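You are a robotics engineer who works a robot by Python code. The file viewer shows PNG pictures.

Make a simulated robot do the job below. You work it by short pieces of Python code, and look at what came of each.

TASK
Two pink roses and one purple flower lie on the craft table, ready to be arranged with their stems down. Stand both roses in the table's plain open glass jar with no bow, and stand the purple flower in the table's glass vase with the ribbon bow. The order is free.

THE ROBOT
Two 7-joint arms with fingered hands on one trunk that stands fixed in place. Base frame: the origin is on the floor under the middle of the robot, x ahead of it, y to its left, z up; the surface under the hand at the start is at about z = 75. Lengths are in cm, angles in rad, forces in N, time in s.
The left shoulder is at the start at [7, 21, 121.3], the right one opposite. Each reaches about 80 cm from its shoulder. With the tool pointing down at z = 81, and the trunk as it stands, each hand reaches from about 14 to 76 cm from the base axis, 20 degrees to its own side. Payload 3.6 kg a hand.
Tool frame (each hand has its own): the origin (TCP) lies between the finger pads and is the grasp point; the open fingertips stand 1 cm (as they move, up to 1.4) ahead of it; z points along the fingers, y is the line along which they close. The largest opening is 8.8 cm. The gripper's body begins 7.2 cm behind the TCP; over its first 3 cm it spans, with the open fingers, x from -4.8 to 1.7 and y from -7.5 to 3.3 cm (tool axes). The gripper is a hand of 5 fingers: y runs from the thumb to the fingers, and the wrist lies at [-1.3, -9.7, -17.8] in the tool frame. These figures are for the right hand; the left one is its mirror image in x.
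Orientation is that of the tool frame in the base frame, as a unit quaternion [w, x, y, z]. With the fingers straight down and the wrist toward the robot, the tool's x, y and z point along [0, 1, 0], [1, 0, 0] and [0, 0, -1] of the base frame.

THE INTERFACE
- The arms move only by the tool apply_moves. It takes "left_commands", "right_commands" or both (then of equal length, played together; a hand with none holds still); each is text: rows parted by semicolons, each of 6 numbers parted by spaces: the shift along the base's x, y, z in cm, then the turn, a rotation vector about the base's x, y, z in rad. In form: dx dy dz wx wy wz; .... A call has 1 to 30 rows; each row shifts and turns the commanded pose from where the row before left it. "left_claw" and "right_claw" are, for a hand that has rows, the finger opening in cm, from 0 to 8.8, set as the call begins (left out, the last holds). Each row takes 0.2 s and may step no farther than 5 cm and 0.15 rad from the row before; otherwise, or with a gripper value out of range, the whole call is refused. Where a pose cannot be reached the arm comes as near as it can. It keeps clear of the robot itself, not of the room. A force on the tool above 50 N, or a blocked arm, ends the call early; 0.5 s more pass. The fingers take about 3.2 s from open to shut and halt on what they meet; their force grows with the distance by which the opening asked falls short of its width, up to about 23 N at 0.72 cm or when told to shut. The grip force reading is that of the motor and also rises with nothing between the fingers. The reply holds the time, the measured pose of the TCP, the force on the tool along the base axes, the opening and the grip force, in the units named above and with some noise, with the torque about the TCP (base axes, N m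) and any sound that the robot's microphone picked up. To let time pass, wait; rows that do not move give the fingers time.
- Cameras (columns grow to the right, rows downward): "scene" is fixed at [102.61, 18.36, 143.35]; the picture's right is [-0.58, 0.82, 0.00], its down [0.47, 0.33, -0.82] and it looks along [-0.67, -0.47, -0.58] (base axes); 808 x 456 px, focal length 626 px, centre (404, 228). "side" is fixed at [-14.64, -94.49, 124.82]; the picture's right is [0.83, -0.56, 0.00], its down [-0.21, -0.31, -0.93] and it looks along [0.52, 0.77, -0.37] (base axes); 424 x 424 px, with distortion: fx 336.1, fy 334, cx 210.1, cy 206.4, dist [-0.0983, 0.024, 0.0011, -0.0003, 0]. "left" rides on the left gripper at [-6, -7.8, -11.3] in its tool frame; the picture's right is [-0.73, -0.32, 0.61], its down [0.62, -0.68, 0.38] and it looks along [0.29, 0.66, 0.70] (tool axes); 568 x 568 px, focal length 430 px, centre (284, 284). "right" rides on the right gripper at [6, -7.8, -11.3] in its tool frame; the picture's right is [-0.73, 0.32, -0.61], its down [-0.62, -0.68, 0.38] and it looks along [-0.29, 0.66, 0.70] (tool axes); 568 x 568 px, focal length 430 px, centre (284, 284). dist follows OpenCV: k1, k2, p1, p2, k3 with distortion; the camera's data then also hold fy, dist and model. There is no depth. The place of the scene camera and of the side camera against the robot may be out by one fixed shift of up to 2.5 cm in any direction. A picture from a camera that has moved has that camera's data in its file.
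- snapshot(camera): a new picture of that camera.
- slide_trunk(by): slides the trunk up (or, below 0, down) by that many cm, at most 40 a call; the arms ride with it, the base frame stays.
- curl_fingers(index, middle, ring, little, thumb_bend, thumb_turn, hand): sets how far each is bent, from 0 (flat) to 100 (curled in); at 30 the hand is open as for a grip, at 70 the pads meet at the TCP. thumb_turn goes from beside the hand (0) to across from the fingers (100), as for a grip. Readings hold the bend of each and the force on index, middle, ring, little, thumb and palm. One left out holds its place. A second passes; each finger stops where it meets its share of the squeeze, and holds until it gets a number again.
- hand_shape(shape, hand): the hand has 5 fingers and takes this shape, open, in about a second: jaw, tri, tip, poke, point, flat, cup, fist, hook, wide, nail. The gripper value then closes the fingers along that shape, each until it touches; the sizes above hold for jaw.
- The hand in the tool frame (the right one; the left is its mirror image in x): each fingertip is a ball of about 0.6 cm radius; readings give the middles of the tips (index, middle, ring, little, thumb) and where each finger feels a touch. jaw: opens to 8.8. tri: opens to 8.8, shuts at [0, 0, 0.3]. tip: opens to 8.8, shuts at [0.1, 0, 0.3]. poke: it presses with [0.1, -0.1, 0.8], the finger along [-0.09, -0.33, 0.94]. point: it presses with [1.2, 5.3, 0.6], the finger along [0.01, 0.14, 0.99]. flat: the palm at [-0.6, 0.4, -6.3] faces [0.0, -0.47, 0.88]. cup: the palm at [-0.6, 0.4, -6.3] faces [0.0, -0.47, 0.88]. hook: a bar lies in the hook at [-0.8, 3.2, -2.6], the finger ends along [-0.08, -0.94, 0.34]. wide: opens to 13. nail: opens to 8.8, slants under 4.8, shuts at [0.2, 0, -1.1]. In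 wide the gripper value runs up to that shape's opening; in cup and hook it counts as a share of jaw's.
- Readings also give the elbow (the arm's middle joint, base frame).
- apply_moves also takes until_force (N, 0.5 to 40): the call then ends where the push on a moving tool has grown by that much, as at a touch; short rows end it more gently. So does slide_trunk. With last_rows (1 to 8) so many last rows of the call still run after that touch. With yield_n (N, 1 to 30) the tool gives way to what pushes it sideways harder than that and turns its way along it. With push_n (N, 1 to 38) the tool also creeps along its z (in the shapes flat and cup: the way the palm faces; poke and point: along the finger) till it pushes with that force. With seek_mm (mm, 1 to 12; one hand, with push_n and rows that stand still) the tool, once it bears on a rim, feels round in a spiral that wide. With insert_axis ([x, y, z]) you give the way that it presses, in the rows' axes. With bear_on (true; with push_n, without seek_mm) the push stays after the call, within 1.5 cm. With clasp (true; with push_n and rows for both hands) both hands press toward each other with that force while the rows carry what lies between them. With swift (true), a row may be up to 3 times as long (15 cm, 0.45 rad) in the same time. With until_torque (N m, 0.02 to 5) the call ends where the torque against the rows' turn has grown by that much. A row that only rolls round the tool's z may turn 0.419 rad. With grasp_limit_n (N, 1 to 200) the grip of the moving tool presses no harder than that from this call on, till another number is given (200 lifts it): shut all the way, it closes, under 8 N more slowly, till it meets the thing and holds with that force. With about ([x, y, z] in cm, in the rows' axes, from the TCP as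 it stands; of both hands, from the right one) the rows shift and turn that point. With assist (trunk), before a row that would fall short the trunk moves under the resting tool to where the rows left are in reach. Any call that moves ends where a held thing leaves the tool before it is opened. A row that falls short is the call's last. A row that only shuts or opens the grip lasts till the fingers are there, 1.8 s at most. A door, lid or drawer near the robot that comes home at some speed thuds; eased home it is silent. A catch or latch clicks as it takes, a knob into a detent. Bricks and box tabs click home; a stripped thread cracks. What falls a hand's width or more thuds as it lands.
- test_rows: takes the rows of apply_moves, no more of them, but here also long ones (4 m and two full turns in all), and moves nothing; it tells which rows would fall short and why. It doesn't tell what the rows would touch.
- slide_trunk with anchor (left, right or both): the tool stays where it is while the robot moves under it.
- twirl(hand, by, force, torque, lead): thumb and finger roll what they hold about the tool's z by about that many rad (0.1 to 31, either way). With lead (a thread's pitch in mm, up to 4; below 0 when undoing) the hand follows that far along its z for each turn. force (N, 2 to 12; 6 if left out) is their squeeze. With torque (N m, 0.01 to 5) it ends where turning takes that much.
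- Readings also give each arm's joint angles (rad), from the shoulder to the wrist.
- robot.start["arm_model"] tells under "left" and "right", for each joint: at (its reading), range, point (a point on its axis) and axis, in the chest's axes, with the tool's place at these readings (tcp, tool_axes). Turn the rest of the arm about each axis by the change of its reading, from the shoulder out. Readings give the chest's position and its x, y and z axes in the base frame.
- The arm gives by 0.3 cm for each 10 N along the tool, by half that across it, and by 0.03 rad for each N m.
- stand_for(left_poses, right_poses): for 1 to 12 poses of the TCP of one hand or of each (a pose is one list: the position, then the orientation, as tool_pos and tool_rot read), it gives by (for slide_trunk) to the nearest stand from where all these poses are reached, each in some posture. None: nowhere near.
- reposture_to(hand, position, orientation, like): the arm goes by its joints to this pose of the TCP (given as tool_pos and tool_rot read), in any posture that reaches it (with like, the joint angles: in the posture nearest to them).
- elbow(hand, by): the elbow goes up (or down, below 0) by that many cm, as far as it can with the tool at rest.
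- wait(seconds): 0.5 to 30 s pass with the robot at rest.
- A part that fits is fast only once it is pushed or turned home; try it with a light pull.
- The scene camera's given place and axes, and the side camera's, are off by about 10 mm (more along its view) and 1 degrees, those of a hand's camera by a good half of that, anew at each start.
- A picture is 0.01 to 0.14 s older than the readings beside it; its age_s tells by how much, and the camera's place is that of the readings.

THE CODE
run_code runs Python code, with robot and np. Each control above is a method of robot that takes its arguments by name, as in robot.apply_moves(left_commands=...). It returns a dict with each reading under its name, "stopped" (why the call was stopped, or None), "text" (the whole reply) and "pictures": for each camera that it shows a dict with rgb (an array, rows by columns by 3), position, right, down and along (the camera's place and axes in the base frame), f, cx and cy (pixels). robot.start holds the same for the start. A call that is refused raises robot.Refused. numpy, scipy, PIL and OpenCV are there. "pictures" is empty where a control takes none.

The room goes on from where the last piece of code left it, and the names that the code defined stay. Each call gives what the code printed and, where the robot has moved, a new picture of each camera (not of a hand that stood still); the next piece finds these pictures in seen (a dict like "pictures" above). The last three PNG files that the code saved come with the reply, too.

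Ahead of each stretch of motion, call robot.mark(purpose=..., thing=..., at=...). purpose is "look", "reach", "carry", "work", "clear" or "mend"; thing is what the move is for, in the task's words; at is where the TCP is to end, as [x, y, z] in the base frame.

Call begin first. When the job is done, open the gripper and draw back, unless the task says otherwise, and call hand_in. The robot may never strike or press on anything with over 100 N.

Request:
begin()

```text
The code runs in /workdir/runs/start0.
clock: 0.0
left_tool_pos: [52.65, -4.88, 118.44]
left_tool_rot: [-0.001, 0.707, 0.707, 0.0]
left_wrist_force: [0.9, 1.2, -0.3]
left_moment: [0.0, -0.03, -0.02]
left_grip_width: 8.76
left_finger_force: 0.1
left_shape: jaw
left_bend: [30.0, 30.0, 30.0, 30.0, 30.0, 97.0]
left_finger forces: [0.1, 0.0, 0.0, 0.0, 0.0, 0.0]
left_fingertips: [[-0.45, 4.89, 0.16], [0.9, 4.96, 0.3], [2.27, 5.01, -0.05], [3.63, 4.82, -1.58], [0.04, -5.07, 0.07]]
left_joint angles: [2.086, 0.209, -1.709, 1.609, 1.435, -1.412, 1.419]
left_elbow: [33.85, 24.48, 136.07]
right_tool_pos: [39.36, -41.12, 107.45]
right_tool_rot: [0.0, 0.708, 0.706, 0.0]
right_wrist_force: [0.6, 0.1, -0.3]
right_moment: [-0.01, 0.01, -0.01]
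right_grip_width: 8.78
right_finger_force: 0.0
right_shape: jaw
right_bend: [30.0, 30.0, 30.0, 30.0, 30.0, 97.0]
right_finger forces: [0.0, 0.1, 0.0, 0.0, 0.0, 0.0]
right_fingertips: [[0.48, 4.88, 0.12], [-0.89, 4.99, 0.34], [-2.25, 5.08, -0.01], [-3.6, 4.81, -1.54], [0.03, -5.01, 0.02]]
right_joint angles: [0.305, 2.251, -0.6, 2.251, 1.632, -0.429, 0.541]
right_elbow: [3.75, -45.87, 139.22]
trunk travel left (down, up): [-74.8, 19.2]
chest position: [0.26, -0.35, 121.2]
chest axes: [[1.0, 0.0, -0.0021], [0.0, 1.0, 0.0015], [0.0021, -0.0015, 1.0]]
at 0 s; pictures: scene, right, left, side
```

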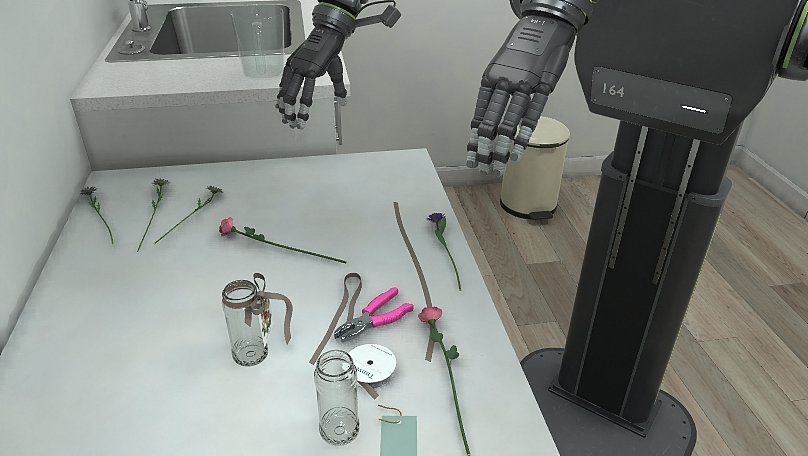

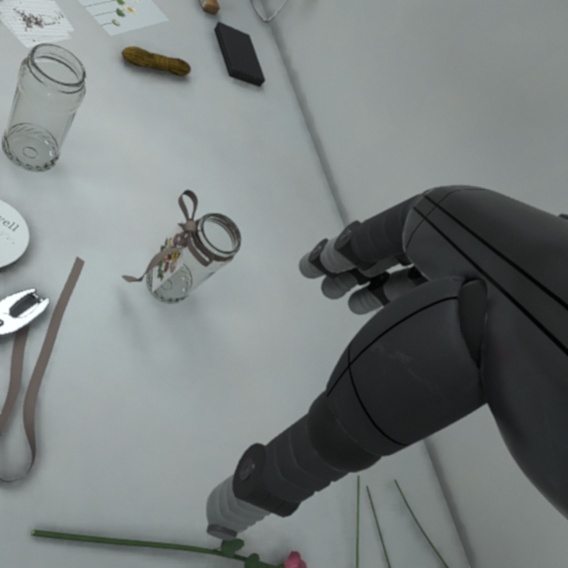

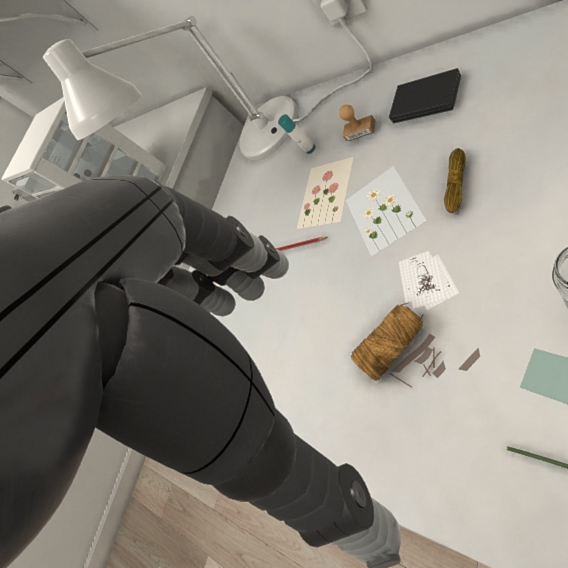

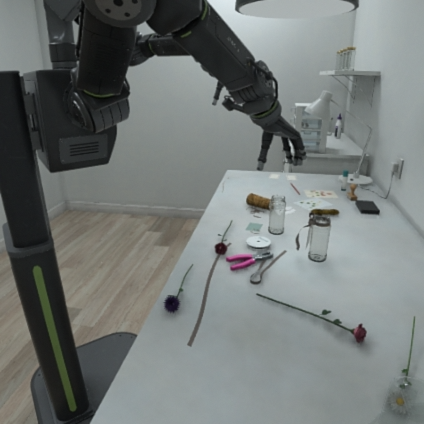

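```python
import numpy as np, cv2, json
from PIL import Image
S=robot.start
print(S.keys())
for k,p in S['pictures'].items():
    print(k,{a:(b if a!='rgb' else b.shape) for a,b in p.items()})
print(S['arm_model'])
def crop(p,box,name,s=4):
    im=Image.fromarray(p['rgb'].astype('uint8')).crop(box)
    im=im.resize((int(im.width*s),int(im.height*s)),Image.BICUBIC); im.save(name)
P0=S['pictures']
crop(P0['scene'],(180,170,500,456),'a.png',4)
crop(P0['side'],(140,170,424,424),'b.png',4)
crop(P0['right'],(0,0,568,568),'c.png',2)
```

```text
dict_keys(['stopped', 'text', 'clock', 'left_tool_pos', 'left_tool_rot', 'left_wrist_force', 'left_moment', 'left_grip_width', 'left_finger_force', 'left_shape', 'left_bend', 'left_finger forces', 'left_fingertips', 'left_joint angles', 'left_elbow', 'right_tool_pos', 'right_tool_rot', 'right_wrist_force', 'right_moment', 'right_grip_width', 'right_finger_force', 'right_shape', 'right_bend', 'right_finger forces', 'right_fingertips', 'right_joint angles', 'right_elbow', 'trunk travel left (down, up)', 'chest position', 'chest axes', 'pictures', 'arm_model'])
scene {'position': array([102.61,  18.36, 143.35]), 'right': array([-0.577 ,  0.8167,  0.    ]), 'down': array([ 0.4697,  0.3319, -0.818 ]), 'along': array([-0.6681, -0.472 , -0.5752]), 'f': 626.4, 'cx': 404.0, 'cy': 228.0, 'age_s': 0.065, 'rgb': (456, 808, 3)}
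right {'position': array([ 31.71, -35.06, 118.84]), 'right': array([ 0.3194, -0.7276,  0.6071]), 'down': array([-0.6829, -0.6209, -0.3848]), 'along': array([ 0.6569, -0.2916, -0.6953]), 'f': 429.8, 'cx': 284.0, 'cy': 284.0, 'age_s': 0.055, 'rgb': (568, 568, 3)}
left {'position': array([ 44.79, -10.64, 129.9 ]), 'right': array([-0.323 , -0.7261, -0.6071]), 'down': array([-0.6821,  0.6232, -0.3826]), 'along': array([ 0.6561,  0.2905, -0.6965]), 'f': 429.8, 'cx': 284.0, 'cy': 284.0, 'age_s': 0.051, 'rgb': (568, 568, 3)}
side {'position': array([-14.64, -94.49, 124.82]), 'right': array([ 0.8255, -0.5644,  0.    ]), 'down': array([-0.2095, -0.3065, -0.9285]), 'along': array([ 0.524 ,  0.7665, -0.3712]), 'f': 336.1, 'cx': 210.1, 'cy': 206.4, 'fy': 334.0, 'dist': array([-0.0983,  0.024 ,  0.0011, -0.0003,  0.    ]), 'model': 'radial', 'age_s': 0.11, 'rgb': (424, 424, 3)}
{'left': {'at': [2.08584, 0.20979, -1.70868, 1.6085, 1.43414, -1.41127, 1.41895], 'range': [[-1.15192, 2.96706], [-0.40143, 2.56563], [-2.56563, 2.56563], [0.03491, 2.51327], [-2.86234, 2.86234], [-1.41372, 1.41372], [-3.00197, 3.00197]], 'point': [[6.74, 14.42, 0.01], [6.74, 21.21, 0.0], [14.56, 23.13, 4.45], [33.54, 24.8, 14.78], [38.04, 16.21, 15.86], [42.3, -3.12, 15.18], [45.63, -3.13, 10.8]], 'axis': [[0.0, -1.0, 0.0015], [-0.4945, 0.0013, 0.8692], [-0.8501, -0.209, -0.4834], [0.4649, 0.1332, -0.8753], [-0.2151, 0.976, 0.0343], [-0.7875, -0.1526, -0.5971], [-0.6044, 0.0015, 0.7967]], 'slides': [False, False, False, False, False, False, False], 'tcp': [52.05, -4.42, -2.56], 'tool_axes': [[-0.0002, 1.0, -0.002], [1.0, 0.0002, 0.0032], [0.0032, -0.002, -1.0]]}, 'right': {'at': [0.30613, 2.25217, -0.60074, 2.25095, 1.63258, -0.42883, 0.54175], 'range': [[-1.15192, 2.96706], [-0.40143, 2.56563], [-2.56563, 2.56563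], [0.03491, 2.51327], [-2.86234, 2.86234], [-1.41372, 1.41372], [-3.00197, 3.00197]], 'point': [[6.74, -14.06, 0.05], [6.74, -20.85, 0.06], [4.98, -27.99, 5.59], [3.55, -45.69, 18.02], [12.59, -46.13, 14.33], [29.12, -41.95, 4.26], [32.45, -41.97, -0.11]], 'axis': [[0.0, -1.0, 0.0015], [-0.9529, -0.0004, -0.3034], [-0.1911, -0.7759, 0.6013], [0.3443, 0.5207, 0.7813], [0.8348, 0.211, -0.5085], [0.4075, -0.8578, 0.3131], [0.6054, -0.0029, -0.7959]], 'slides': [False, False, False, False, False, False, False], 'tcp': [38.89, -40.74, -13.48], 'tool_axes': [[0.0033, 1.0, -0.0011], [1.0, -0.0033, 0.0045], [0.0045, -0.0011, -1.0]]}}
at 0 s; pictures: a.png, b.png, c.png
```

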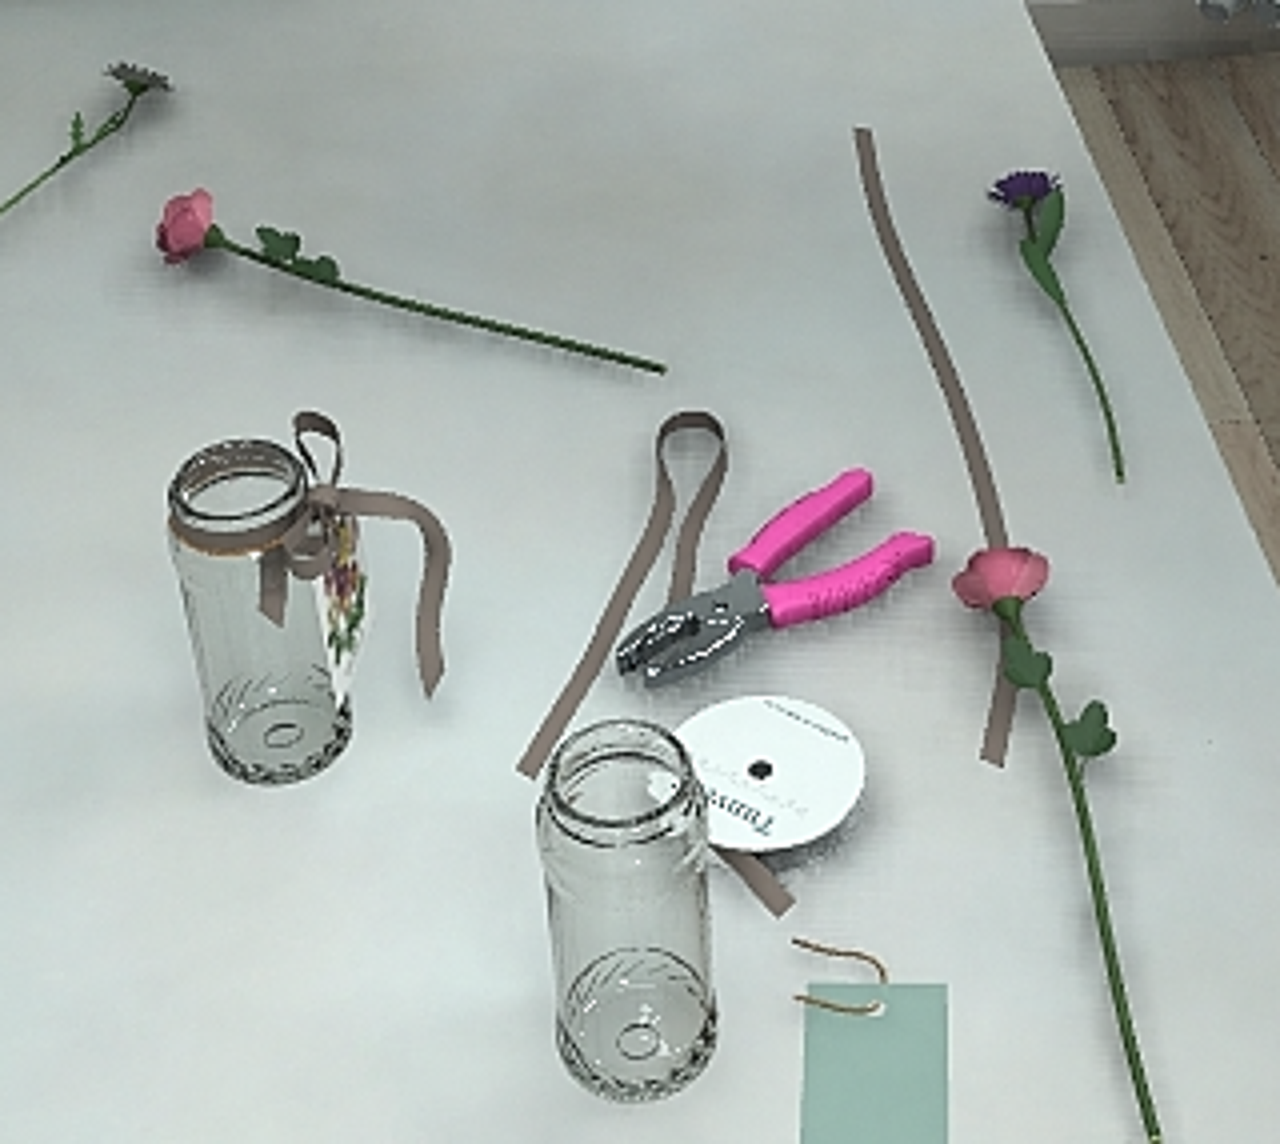

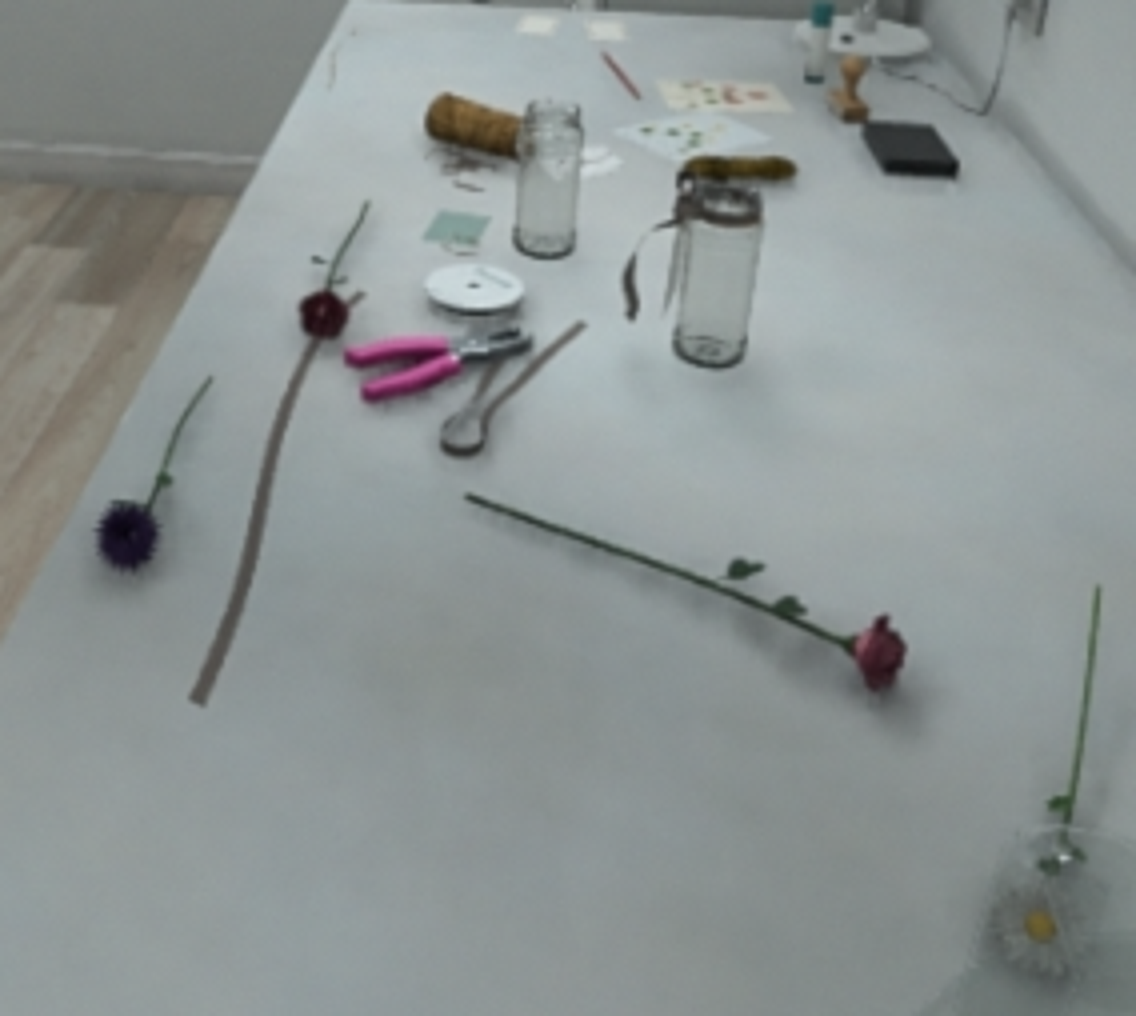

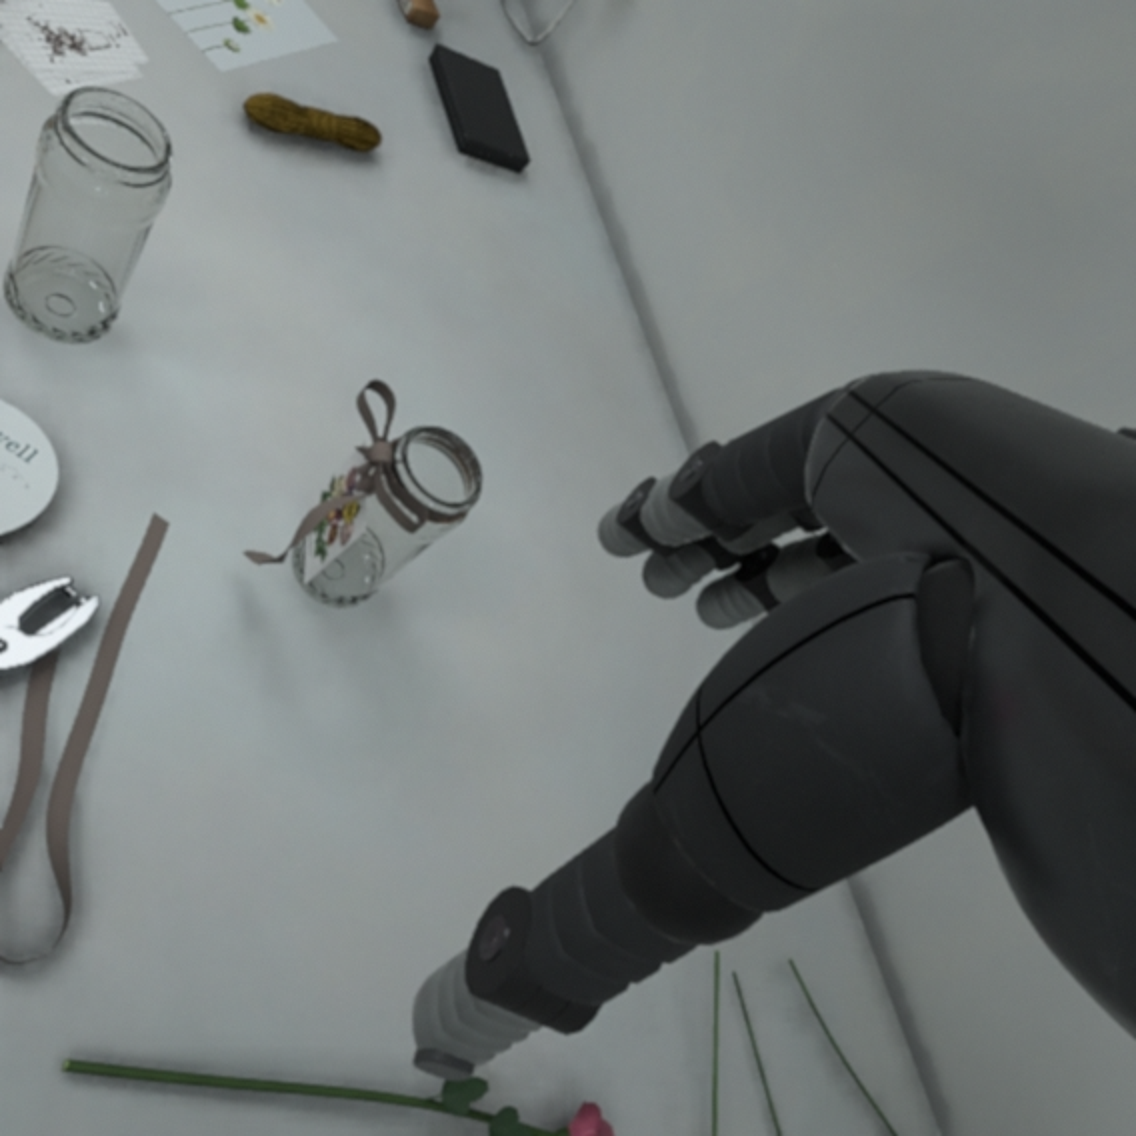

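```python
from scipy.spatial.transform import Rotation as Rot
from scipy.optimize import least_squares
np.set_printoptions(precision=2,suppress=True,linewidth=160)
def camR(p):
    M=np.array([p['right'],p['down'],p['along']]).T
    u,s,vt=np.linalg.svd(M); return u@vt
def ray(p,uv):
    K=np.array([[p['f'],0,p['cx']],[0,p.get('fy',p['f']),p['cy']],[0,0,1]])
    d=np.array(p.get('dist',np.zeros(5)),float)
    n=cv2.undistortPoints(np.array([[uv]],float),K,d)[0,0]
    v=camR(p)@np.array([n[0],n[1],1]); return np.array(p['position'],float),v/np.linalg.norm(v)
def proj(p,X):
    X=np.atleast_2d(np.array(X,float))
    K=np.array([[p['f'],0,p['cx']],[0,p.get('fy',p['f']),p['cy']],[0,0,1]])
    d=np.array(p.get('dist',np.zeros(5)),float)
    Y=(X-p['position'])@camR(p)
    return cv2.projectPoints(Y.reshape(-1,1,3),np.zeros(3),np.zeros(3),K,d)[0].reshape(-1,2).squeeze()
def onz(p,uv,z):
    o,v=ray(p,uv); return o+v*(z-o[2])/v[2]
def tri(obs):
    A=np.zeros((3,3));b=np.zeros(3);rs=[ray(p,uv) for p,uv in obs]
    for o,v in rs:
        M=np.eye(3)-np.outer(v,v);A+=M;b+=M@o
    X=np.linalg.solve(A,b)
    return X,np.array([np.linalg.norm(np.cross(X-o,v)) for o,v in rs])
sc=lambda x,y:(180+x/4,170+y/4); sd=lambda x,y:(140+x/4,170+y/4); rt=lambda x,y:(x/2,y/2)
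F={'Aend':dict(scene=sc(665,370),side=sd(467,496),right=rt(65,1066)),
'Acal':dict(scene=sc(222,240),side=sd(845,643)),
'Ahead':dict(scene=sc(185,225),side=sd(880,655)),
'vbase':dict(scene=sc(283,735),side=sd(710,349),right=rt(336,568)),
'vmouth':dict(scene=sc(238,479),side=sd(727,194),right=rt(438,468)),
'jbase':dict(scene=sc(637,1041),side=sd(545,241),right=rt(60,304)),
'jmouth':dict(scene=sc(622,773),side=sd(553,108),right=rt(117,128)),
'rib':dict(scene=sc(525,772),side=sd(582,324),right=rt(161,518)),
'Pend':dict(scene=sc(1121,482),side=sd(211,378)),
'Phead':dict(scene=sc(1025,188),side=sd(128,535)),
'lr1':dict(scene=sc(862,129),side=sd(198,702)),
'lr2':dict(scene=sc(992,765),side=sd(361,295)),
'spool':dict(scene=sc(761,769),side=sd(473,285)),
'Bend':dict(left=(508,449),side=sd(367,203)),
'Bhead':dict(scene=sc(1000,577),side=sd(323,314)),
'd1':dict(scene=(155,243),side=sd(1099,586),right=rt(717,952)),
'd2':dict(scene=(138,251),right=rt(735,972)),
'd3':dict(scene=(113,244),right=rt(791,960)),
}
for k,o in F.items():
    X,e=tri([(P0[c],uv) for c,uv in o.items()])
    print(k,X,e,{c:onz(P0[c],uv,75.2)[:2] for c,uv in o.items()})
crop(P0['scene'],(260,0,600,200),'a.png',4)
crop(P0['side'],(200,60,340,200),'b.png',7)
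crop(P0['left'],(284,0,568,568),'c.png',3)
```

```text
Aend [ 34.71 -42.97  72.17] [0.47 0.38 0.45] {'scene': array([ 37.89, -39.77]), 'side': array([ 32.37, -45.69]), 'right': array([ 34.26, -42.79])}
Acal [ 41.14 -65.65  73.64] [0.63 0.63] {'scene': array([ 42.29, -63.1 ]), 'side': array([ 40.03, -66.87])}
Ahead [ 41.56 -67.58  73.98] [0.54 0.54] {'scene': array([ 42.46, -65.47]), 'side': array([ 40.73, -68.51])}
vbase [ 61.8  -39.94  72.93] [0.73 0.4  0.39] {'scene': array([ 62.73, -37.42]), 'side': array([ 58.59, -42.69]), 'right': array([ 60.7, -39.9])}
vmouth [ 61.7  -39.66  85.87] [0.72 0.36 0.47] {'scene': array([ 53.74, -49.58]), 'side': array([ 82.57, -25.2 ]), 'right': array([ 72.16, -41.49])}
jbase [ 64.69 -19.27  73.19] [0.26 0.42 0.25] {'scene': array([ 65.52, -18.12]), 'side': array([ 61.55, -22.74]), 'right': array([ 63.32, -19.72])}
jmouth [ 64.69 -19.04  86.08] [0.42 0.61 0.49] {'scene': array([ 56.96, -26.03]), 'side': array([85.78,  0.49]), 'right': array([ 76.53, -13.27])}
rib [ 57.62 -30.88  72.53] [0.37 0.37 0.35] {'scene': array([ 58.95, -28.93]), 'side': array([ 53.62, -34.67]), 'right': array([ 56.49, -31.02])}
Pend [ 29.42 -21.24  72.08] [0.15 0.15] {'scene': array([ 32.77, -19.57]), 'side': array([ 26.75, -25.41])}
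Phead [ 14.67 -35.76  73.63] [0.14 0.14] {'scene': array([ 16.81, -34.6 ]), 'side': array([ 13.71, -37.42])}
lr1 [ 12.25 -47.59  71.41] [0.08 0.08] {'scene': array([ 17.09, -44.15]), 'side': array([ 10.3 , -50.85])}
lr2 [ 46.45 -16.89  72.04] [0.03 0.03] {'scene': array([ 48.91, -15.31]), 'side': array([ 42.81, -21.57])}
spool [ 52.98 -23.05  73.71] [0.19 0.19] {'scene': array([ 53.91, -22.04]), 'side': array([ 51.12, -25.27])}
Bend [56.48 -3.61 72.89] [0.71 0.71] {'left': array([55.45, -3.5 ]), 'side': array([53.94, -7.96])}
Bhead [ 39.58 -21.04  74.27] [0.02 0.02] {'scene': array([ 40.45, -20.52]), 'side': array([ 38.57, -22.37])}
d1 [ 54.03 -72.98  75.97] [1.3  0.41 0.91] {'scene': array([ 53.63, -72.01]), 'side': array([ 55.59, -72.86]), 'right': array([ 55.03, -74.87])}
d2 [ 55.1  -77.32  72.98] [1.17 1.17] {'scene': array([ 56.91, -72.47]), 'right': array([ 54.62, -76.78])}
d3 [ 57.52 -80.71  74.67] [1.14 1.14] {'scene': array([ 58.24, -78.01]), 'right': array([ 57.92, -81.78])}
at 0 s; pictures: a.png, b.png, c.png
```

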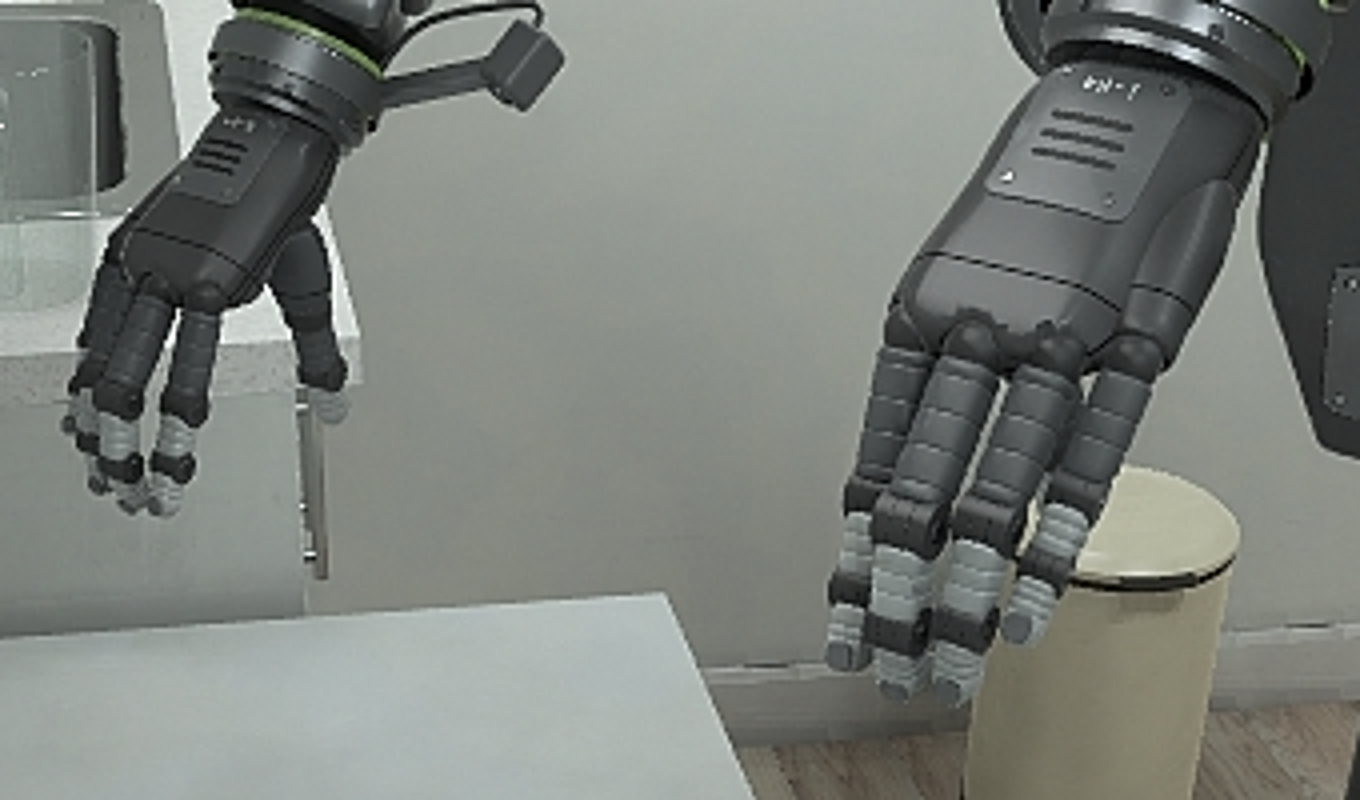

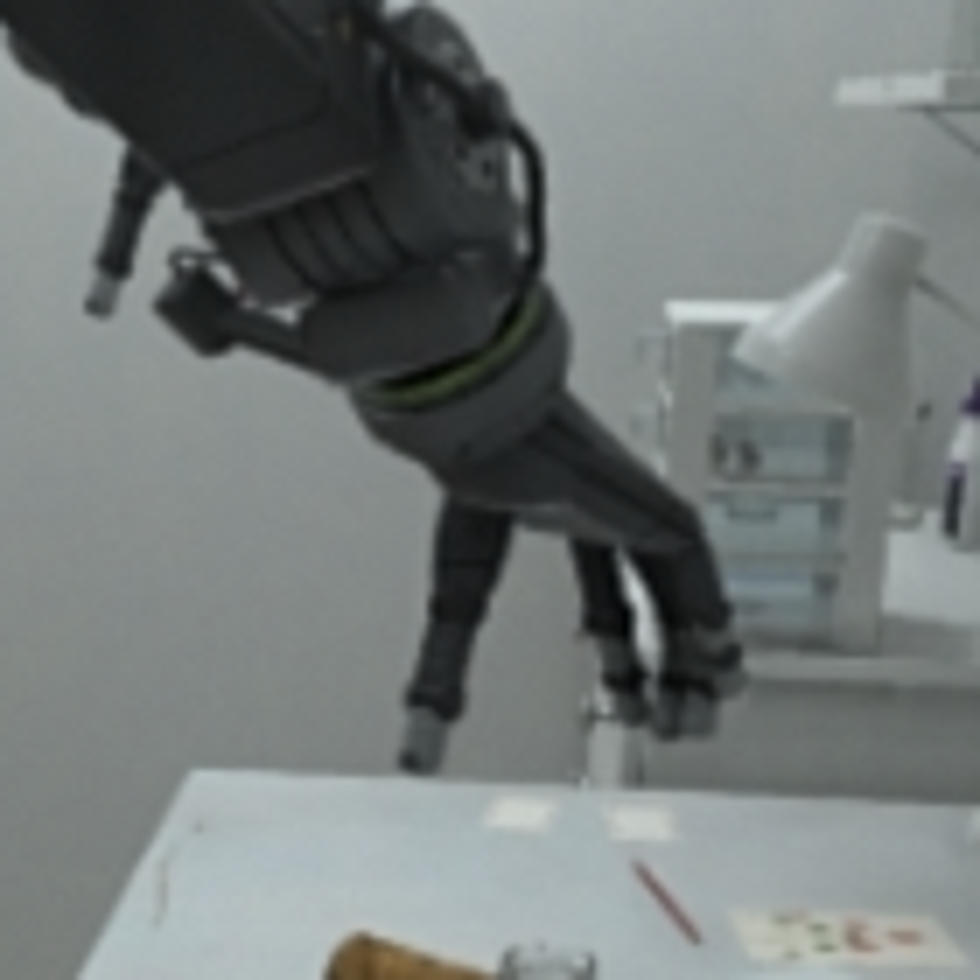

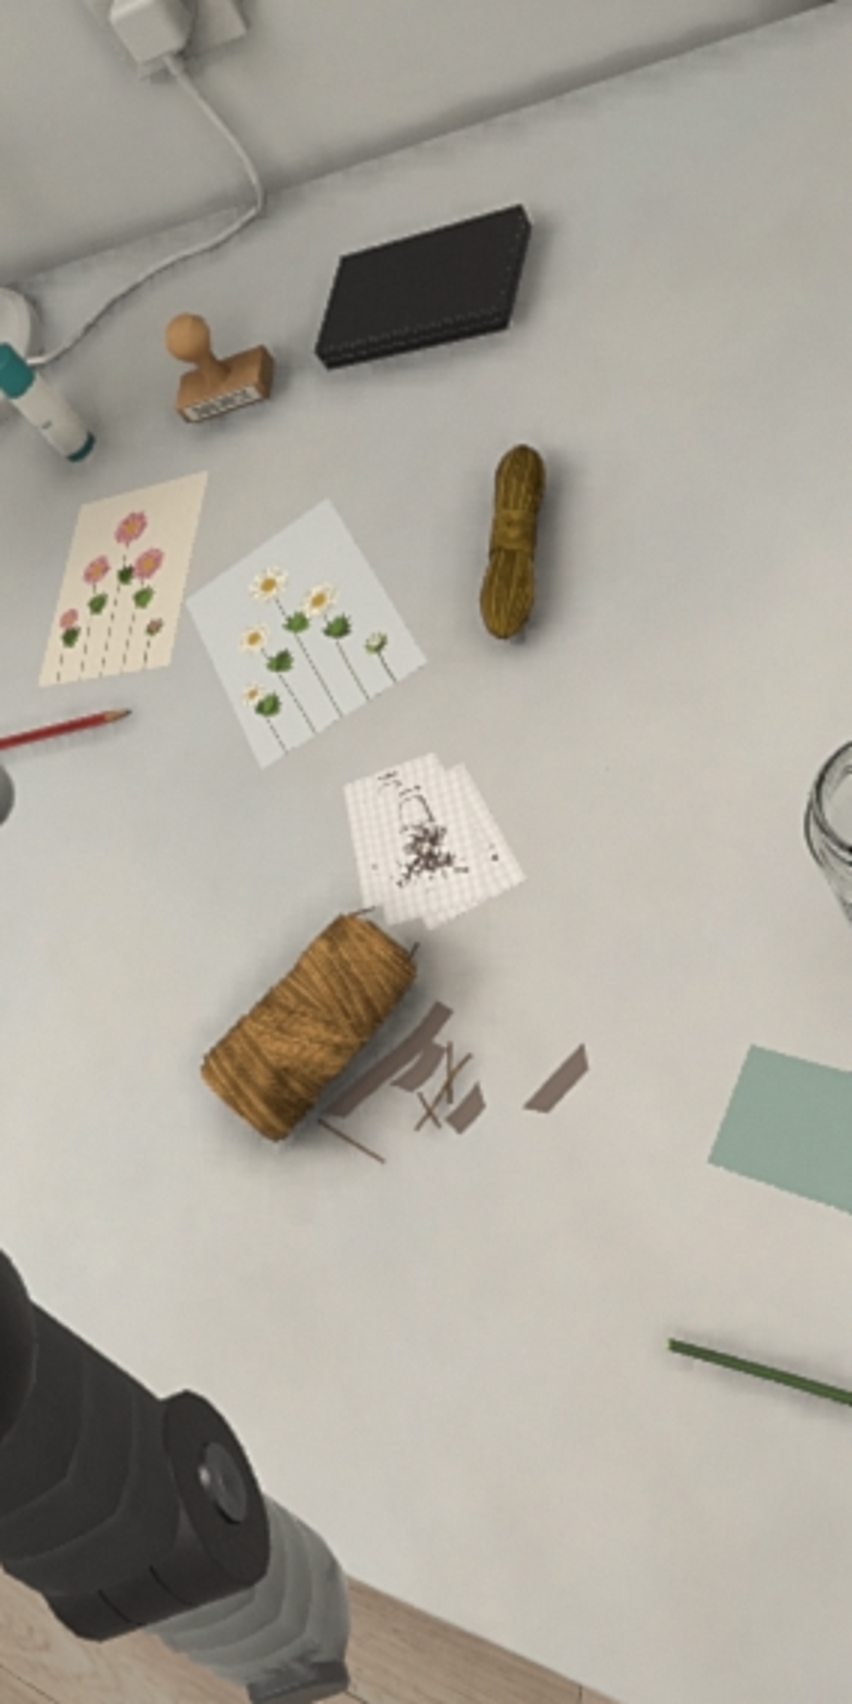

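```python
def q2R(q): return Rot.from_quat([q[1],q[2],q[3],q[0]]).as_matrix()
def R2q(R):
    q=Rot.from_matrix(R).as_quat(); return [float(q[3]),float(q[0]),float(q[1]),float(q[2])]
def pose(r,h): return np.array(r[h+'_tool_pos'],float),q2R(r[h+'_tool_rot'])
def tips(r,h):
    p,R=pose(r,h); return p+np.array(r[h+'_fingertips'])@R.T
lf=lambda x,y:(284+x/3,y/3); s2=lambda x,y:(260+x/4,y/4); d2=lambda x,y:(200+x/7,60+y/7)
F.update({'c1':dict(left=lf(329,498),right=rt(339,40),side=sd(773,137)),
'c2':dict(left=lf(427,662),right=rt(222,71)),
'c3':dict(left=lf(263,768),side=sd(614,133)),
'k1':dict(left=lf(525,879),right=rt(53,94)),
'k2':dict(left=lf(465,765),right=rt(143,76)),
'g1':dict(left=lf(752,1045),side=sd(491,215)),
'g2':dict(left=lf(708,1162),side=sd(436,211)),
'g3':dict(scene=sc(947,984),side=sd(422,238)),
'p1':dict(left=lf(207,471),side=sd(793,112)),
'pen':dict(left=lf(131,712),side=sd(640,99)),
})
flat={'rib':0.05,'lr1':0.05,'lr2':0.05,'c1':0,'c2':0,'c3':0,'k1':0,'k2':0,'g1':0,'g2':0,'g3':0,'p1':0,'Aend':.25,'Bend':.25,'Pend':.2,'d1':.15,'d2':.15,'d3':.15,'pen':.35}
OBS=[] # (camname, pic, key or known point, uv, sigma)
for k,o in F.items():
    for c,uv in o.items(): OBS.append((c,P0[c],k,uv,0.8))
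tr,tl=tips(S,'right'),tips(S,'left')
for c,X,uv,sg in [('scene',tr[4],s2(330,407),1.5),('scene',tr[0],s2(165,500),1.5),('scene',tl[0],s2(846,652),2),('scene',tl[1],s2(900,680),2),('scene',tl[2],s2(955,682),2),('scene',tl[3],s2(1024,622),2),
  ('side',tr[4],d2(421,755),1.2),('side',tl[4],d2(100,302),1.2),
  ('right',tr[0],rt(625,532),5),('right',tr[1],rt(668,572),5),('right',tr[2],rt(722,603),5),('right',tr[4],rt(455,1025),10),
  ('left',tl[0],(274,265),5),('left',tl[1],(251,286),5),('left',tl[2],(222,302),5),('left',tl[4],(378,538),10)]:
    OBS.append((c,P0[c],X,uv,sg)); print(c,proj(P0[c],X),uv)
CN=['scene','side','right','left']
CORR={c:np.zeros(6) for c in CN}
def corr(p,c,x=None):
    x=CORR[c] if x is None else x
    R=camR(p); R2=R@Rot.from_rotvec(x[3:]).as_matrix()
    q=dict(p); q['position']=np.array(p['position'])+R@x[:3]; q['right'],q['down'],q['along']=R2.T
    return q
ZT=[75,0.7]
def BA(verbose=True):
    global PT,zt
    keys=sorted({o[2] for o in OBS if isinstance(o[2],str)})
    X0=[]
    for k in keys:
        ob=[(corr(o[1],o[0]),o[3]) for o in OBS if isinstance(o[2],str) and o[2]==k]
        X0.append(tri(ob)[0] if len(ob)>1 else onz(*ob[0],75))
    x0=np.r_[np.concatenate([CORR[c] for c in CN]),0,0,0,75,np.ravel(X0)]
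    def res(x,pr=False):
        C={c:x[6*i:6*i+6] for i,c in enumerate(CN)}; sh=x[24:27]; z=x[27]; X=dict(zip(keys,x[28:].reshape(-1,3)))
        r=[]
        for c,p,k,uv,sg in OBS:
            e=proj(corr(p,c,C[c]),X[k] if isinstance(k,str) else k)-uv
            if pr and np.linalg.norm(e)>1.8*sg: print('res',c,k,e)
            r+=list(e/sg)
        for c in CN:
            if c in('scene','side'):
                r+=list((C[c][:3]-camR(P0[c]).T@sh)/np.array([.7,.7,1.2]))+list(C[c][3:]/0.012)
            else: r+=list(C[c][:3]/np.array([.4,.4,.6]))+list(C[c][3:]/0.007)
        r+=list(sh/1.3)+[(z-ZT[0])/ZT[1]]
        for k,h in flat.items():
            if k in X: r.append((X[k][2]-z-h)/0.08)
        return np.array(r)
    s=least_squares(res,x0,loss='soft_l1',f_scale=1.5,x_scale='jac')
    for i,c in enumerate(CN): CORR[c]=s.x[6*i:6*i+6]
    PT=dict(zip(keys,s.x[28:].reshape(-1,3))); zt=s.x[27]
    if verbose:
        res(s.x,True); print('z',zt,'shift',s.x[24:27])
        for c in CN: print(c,CORR[c][:3],np.degrees(CORR[c][3:]))
BA()
for k,v in PT.items(): print(k,v)
```

```text
scene [343.2   79.18] (342.5, 101.75)
scene [300.15 102.53] (301.25, 125.0)
scene [478.85 132.21] (471.5, 163.0)
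scene [491.75 137.91] (485.0, 170.0)
scene [505.76 138.64] (498.75, 170.5)
scene [522.89 125.72] (516.0, 155.5)
side [257.25 158.69] (260.14285714285717, 167.85714285714286)
side [212.55  96.51] (214.28571428571428, 103.14285714285714)
right [310.13 268.23] (312.5, 266.0)
right [330.11 288.82] (334.0, 286.0)
right [357.86 303.73] (361.0, 301.5)
right [219.8  521.93] (227.5, 512.5)
left [262.17 261.6 ] (274, 265)
left [241.49 281.87] (251, 286)
left [213.82 297.6 ] (222, 302)
left [354.11 511.92] (378, 538)
res scene d1 [-0.71  2.48]
res side d1 [0.07 1.72]
res scene d2 [ 1.3  -1.88]
res scene d3 [-0.91  2.63]
z 75.33856430596214 shift [0.36 0.27 1.42]
scene [ 0.01 -1.25 -1.89] [ 1.12  0.39 -1.27]
side [ 0.19 -1.46  0.33] [ 0.54 -0.73  1.04]
right [ 0.02  0.08 -0.41] [-0.01 -0.73  0.34]
left [-0.38 -0.2   0.78] [-0.24 -0.32  0.32]
Acal [ 39.72 -65.09  76.47]
Aend [ 33.66 -42.17  75.54]
Ahead [ 40.18 -66.98  76.79]
Bend [56.04 -2.71 75.58]
Bhead [ 38.06 -20.86  77.42]
Pend [ 27.93 -21.15  75.54]
Phead [ 13.31 -35.9   77.44]
c1 [100.76 -14.51  75.34]
c2 [ 87.4  -12.46  75.33]
c3 [88.88 -2.81 75.32]
d1 [ 53.01 -71.85  77.4 ]
d2 [ 53.94 -75.74  75.39]
d3 [ 56.65 -80.15  75.59]
g1 [ 63.42 -11.71  75.35]
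g2 [60.72 -7.74 75.34]
g3 [ 54.73 -11.91  75.37]
jbase [ 62.86 -19.02  75.31]
jmouth [ 62.96 -19.1   88.12]
k1 [74.63 -9.28 75.35]
k2 [ 81.26 -10.55  75.35]
lr1 [ 10.93 -47.65  75.38]
lr2 [ 45.09 -16.44  75.35]
p1 [109.68 -10.55  75.33]
pen [98.05  1.5  75.69]
rib [ 55.94 -30.4   75.33]
spool [ 51.46 -22.63  76.51]
vbase [ 60.11 -39.25  75.22]
vmouth [ 60.08 -39.24  87.8 ]
at 0 s; pictures: none, as the robot has not moved
```

```python
OBS=[o for o in OBS if not (isinstance(o[2],str) and o[2] in('d1','d2','d3'))]
BA()
for k in ['Acal','Aend','Ahead','Bend','Bhead','Pend','Phead','jbase','jmouth','vbase','vmouth']: print(k,PT[k])
AM=S['arm_model']
def FK(h,q,chest=np.array([0.26,-0.35,121.2])):
    m=AM[h]; R=np.eye(3); t=np.zeros(3); pts=[]
    for i in range(7):
        a=np.array(m['axis'][i]);a/=np.linalg.norm(a); p=np.array(m['point'][i])
        pts.append(R@p+t+chest)
        Ri=Rot.from_rotvec(a*(q[i]-m['at'][i])).as_matrix()
        t=t+R@(p-Ri@p); R=R@Ri
    return R@np.array(m['tcp'])+t+chest, R@np.array(m['tool_axes']).T, np.array(pts)
def IK(h,p,R,q0,dz=0,w=0.02):
    rg=np.array(AM[h]['range']); ch=np.array([0.26,-0.35,121.2+dz]); mid=rg.mean(1); half=(rg[:,1]-rg[:,0])/2
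    def f(q):
        pp,RR,_=FK(h,q,ch)
        return np.r_[pp-p,30*Rot.from_matrix(RR@R.T).as_rotvec(),w*5*(q-q0),w*5*((q-mid)/half)**5]
    s=least_squares(f,np.clip(q0,rg[:,0]+1e-3,rg[:,1]-1e-3),bounds=(rg[:,0],rg[:,1]))
    return s.x,np.linalg.norm(s.fun[:6]),FK(h,s.x,ch)[2]
def Rdown(d):
    x=np.array([d[0],d[1],0.]);x/=np.linalg.norm(x);z=np.array([0,0,-1.]);return np.array([x,np.cross(z,x),z]).T
def Rup(phi):
    a=np.radians(phi);x=np.array([0,0,-1.]);z=np.array([np.cos(a),np.sin(a),0]);return np.array([x,np.cross(z,x),z]).T
q0=np.array(S['right_joint angles'])
poses={'A':([36.8,-57,76.2],Rdown([-.25,.97])),'jar':([63,-19,93],Rup(-25)),'jarhi':([63,-19,106],Rup(-25)),'B':([45,-13.5,76.2],Rdown([.7,.71])),'P':([17,-31.5,76.2],Rdown([.65,.75])),'vase':([60,-39,93],Rup(-45)),'vasehi':([60,-39,106],Rup(-45))}
for dz in (0,10,18):
    print('dz',dz); q=q0
    for k,(p,R) in poses.items():
        q,e,pts=IK('right',np.array(p),R,q,dz); print(k,q,round(e,2),'elbow',pts[3],'wrist',pts[5])
for k,(p,R) in poses.items():
    print(k,robot.stand_for(right_poses=[list(map(float,p))+R2q(R)])['text'])
print(robot.stand_for(right_poses=[list(map(float,p))+R2q(R) for p,R in poses.values()])['text'])
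```

```text
z 75.06385563389111 shift [0.22 0.45 1.79]
scene [ 0.2  -1.57 -1.89] [ 0.87  0.16 -0.51]
side [-0.11 -1.94  0.38] [ 0.12 -0.42  0.49]
right [-0.14  0.07 -0.47] [-0.04 -0.01 -0.06]
left [-0.41 -0.19  0.72] [-0.04 -0.17 -0.03]
Acal [ 39.92 -65.36  76.73]
Aend [ 33.83 -42.64  75.31]
Ahead [ 40.36 -67.25  77.07]
Bend [56.2  -3.03 75.31]
Bhead [ 38.3  -21.16  77.17]
Pend [ 28.23 -21.39  75.25]
Phead [ 13.59 -36.03  77.15]
jbase [ 63.07 -19.47  75.19]
jmouth [ 63.03 -19.41  88.07]
vbase [ 60.3  -39.71  75.34]
vmouth [ 60.16 -39.53  87.98]
dz 0
A [ 0.53  1.45 -1.43  1.23 -0.11  0.38  1.46] 0.0 elbow [ 10.65 -51.32 115.86] wrist [ 27.73 -60.64  93.98]
jar [ 0.79  0.77 -1.38  1.65 -0.93 -0.77  0.46] 0.0 elbow [ 24.43 -40.52 104.74] wrist [ 42.79 -20.26  94.26]
jarhi [ 1.05  0.91 -1.38  1.95 -0.47 -0.82  0.13] 0.0 elbow [ 25.59 -43.63 111.2 ] wrist [ 42.79 -20.26 107.26]
B [-0.03 -0.2  -0.26  1.75 -0.74 -1.4   0.99] 0.0 elbow [  8.87 -14.42  91.26] wrist [37.21 -7.6  93.98]
P [-1.08  0.1   0.15  2.38 -0.34 -0.85  0.94] 0.0 elbow [-18.5  -24.59 104.29] wrist [  8.85 -26.11  93.98]
vase [ 0.09  0.66 -0.28  1.66 -0.94 -0.41  0.03] 0.0 elbow [ 12.08 -39.43  96.94] wrist [ 40.58 -33.27  94.26]
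vasehi [ 0.27  0.98 -0.4   1.95 -0.38 -0.69 -0.22] 0.0 elbow [ 14.39 -46.09 104.66] wrist [ 40.58 -33.27 107.26]
dz 10
A [ 0.57  1.09 -1.71  0.71  0.37  0.55  1.09] 0.01 elbow [ 15.71 -47.09 116.99] wrist [ 27.73 -60.64  93.98]
jar [ 0.15  0.05 -0.11  1.28 -0.62  0.19 -0.89] 0.0 elbow [ 14.49 -22.58 101.4 ] wrist [ 42.79 -20.26  94.26]
jarhi [ 0.21  0.34 -0.36  1.74 -0.31 -0.3  -0.88] 0.0 elbow [ 15.7  -30.62 103.24] wrist [ 42.79 -20.26 107.26]
B [-0.01 -0.24 -0.15  1.38 -0.83 -1.08  1.16] 0.0 elbow [  9.56 -13.57 101.51] wrist [37.21 -7.6  93.98]
P [-0.92  0.16  0.05  1.98 -0.54 -0.68  1.2 ] 0.0 elbow [-15.28 -26.2  110.56] wrist [  8.85 -26.11  93.98]
vase [ 0.17  0.59 -0.46  1.28 -1.65 -0.48  0.78] 0.0 elbow [ 13.99 -37.22 105.87] wrist [ 40.58 -33.28  94.26]
vasehi [ 0.25  0.93 -0.6   1.74 -0.84 -0.65  0.22] 0.0 elbow [ 14.28 -44.84 112.88] wrist [ 40.58 -33.27 107.26]
dz 18
A [ 0.44  0.75 -1.71  0.2   0.46  0.7   1.08] 3.07 elbow [ 17.15 -40.11 117.14] wrist [ 26.79 -58.05  96.11]
jar [ 0.31  0.11 -0.34  0.78  0.17  0.51 -1.51] 0.0 elbow [ 19.02 -23.76 111.  ] wrist [ 42.79 -20.26  94.26]
jarhi [ 0.14  0.17 -0.23  1.48  0.15 -0.02 -1.52] 0.0 elbow [ 14.14 -25.78 109.63] wrist [ 42.79 -20.25 107.26]
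B [ 0.13 -0.34  0.14  0.93  1.98  0.76 -1.77] 0.0 elbow [ 13.55 -11.32 110.81] wrist [37.22 -7.61 93.99]
P [-0.75  0.11  0.04  1.61  2.4   0.51 -1.76] 0.0 elbow [-11.56 -24.78 114.92] wrist [  8.86 -26.12  93.99]
vase [ 0.35  0.48 -0.73  0.79  1.18  0.7  -1.89] 0.0 elbow [ 18.66 -33.81 113.67] wrist [ 40.58 -33.26  94.27]
vasehi [ 0.29  0.84 -0.76  1.49  1.96  0.66 -2.57] 0.0 elbow [ 15.34 -42.65 118.76] wrist [ 40.58 -33.27 107.27]
A by: -10.0
jar by: 0.0
jarhi by: 0.0
B by: 0.0
P by: 0.0
vase by: 0.0
vasehi by: 0.0
by: 0.0
at 0 s; pictures: scene, side
```

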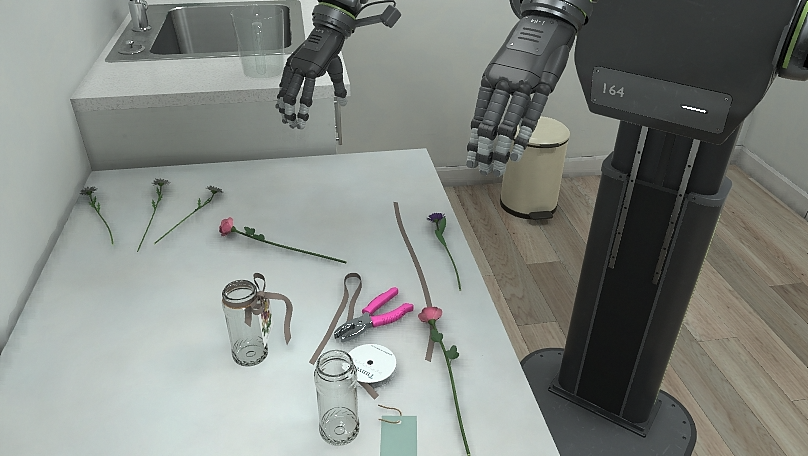

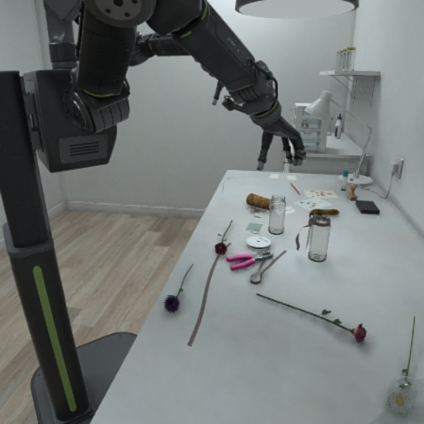

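```python
def snap(c,n=6):
    ims=[]
    for i in range(n):
        r=robot.snapshot(camera=c); p=r['pictures'][c]; ims.append(p['rgb'].astype(float))
    q=dict(p); q['rgb']=np.mean(ims,0); return q
Q0={c:snap(c) for c in ('scene','side','right')}
print(robot.snapshot(camera='scene').keys())
def view(p,box,name,s=8,marks=(),gain=1.0,grid=10):
    im=np.clip(p['rgb']*gain,0,255).astype('uint8')
    im=np.array(Image.fromarray(im).crop(box).resize((int((box[2]-box[0])*s),int((box[3]-box[1])*s)),Image.BICUBIC))
    for u in range((box[0]//grid+1)*grid,box[2],grid):
        x=int((u-box[0])*s); cv2.line(im,(x,0),(x,8),(255,0,0),1); cv2.putText(im,str(u),(x-12,20),0,0.4,(255,0,0),1)
    for v in range((box[1]//grid+1)*grid,box[3],grid):
        y=int((v-box[1])*s); cv2.line(im,(0,y),(8,y),(255,0,0),1); cv2.putText(im,str(v),(10,y+4),0,0.4,(255,0,0),1)
    for m in marks:
        cv2.circle(im,(int((m[0]-box[0])*s),int((m[1]-box[1])*s)),3,(255,0,0),1)
    Image.fromarray(im).save(name)
e,c_=PT['Aend'],PT['Acal']; L=np.linalg.norm(c_-e); print(L)
line=np.array([e+(c_-e)*s/L for s in (0,5,10,12,14,16,18,20,L)])
view(Q0['scene'],(210,205,360,275),'a.png',9,proj(corr(Q0['scene'],'scene'),line))
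view(Q0['side'],(250,280,380,350),'b.png',10,proj(corr(Q0['side'],'side'),line),1.3)
view(Q0['right'],(20,490,320,568),'c.png',5,proj(corr(Q0['right'],'right'),line),1.4,20)
```

```text
dict_keys(['stopped', 'text', 'taken', 'pictures'])
23.56637366469945
at 0 s; pictures: a.png, b.png, c.png
```

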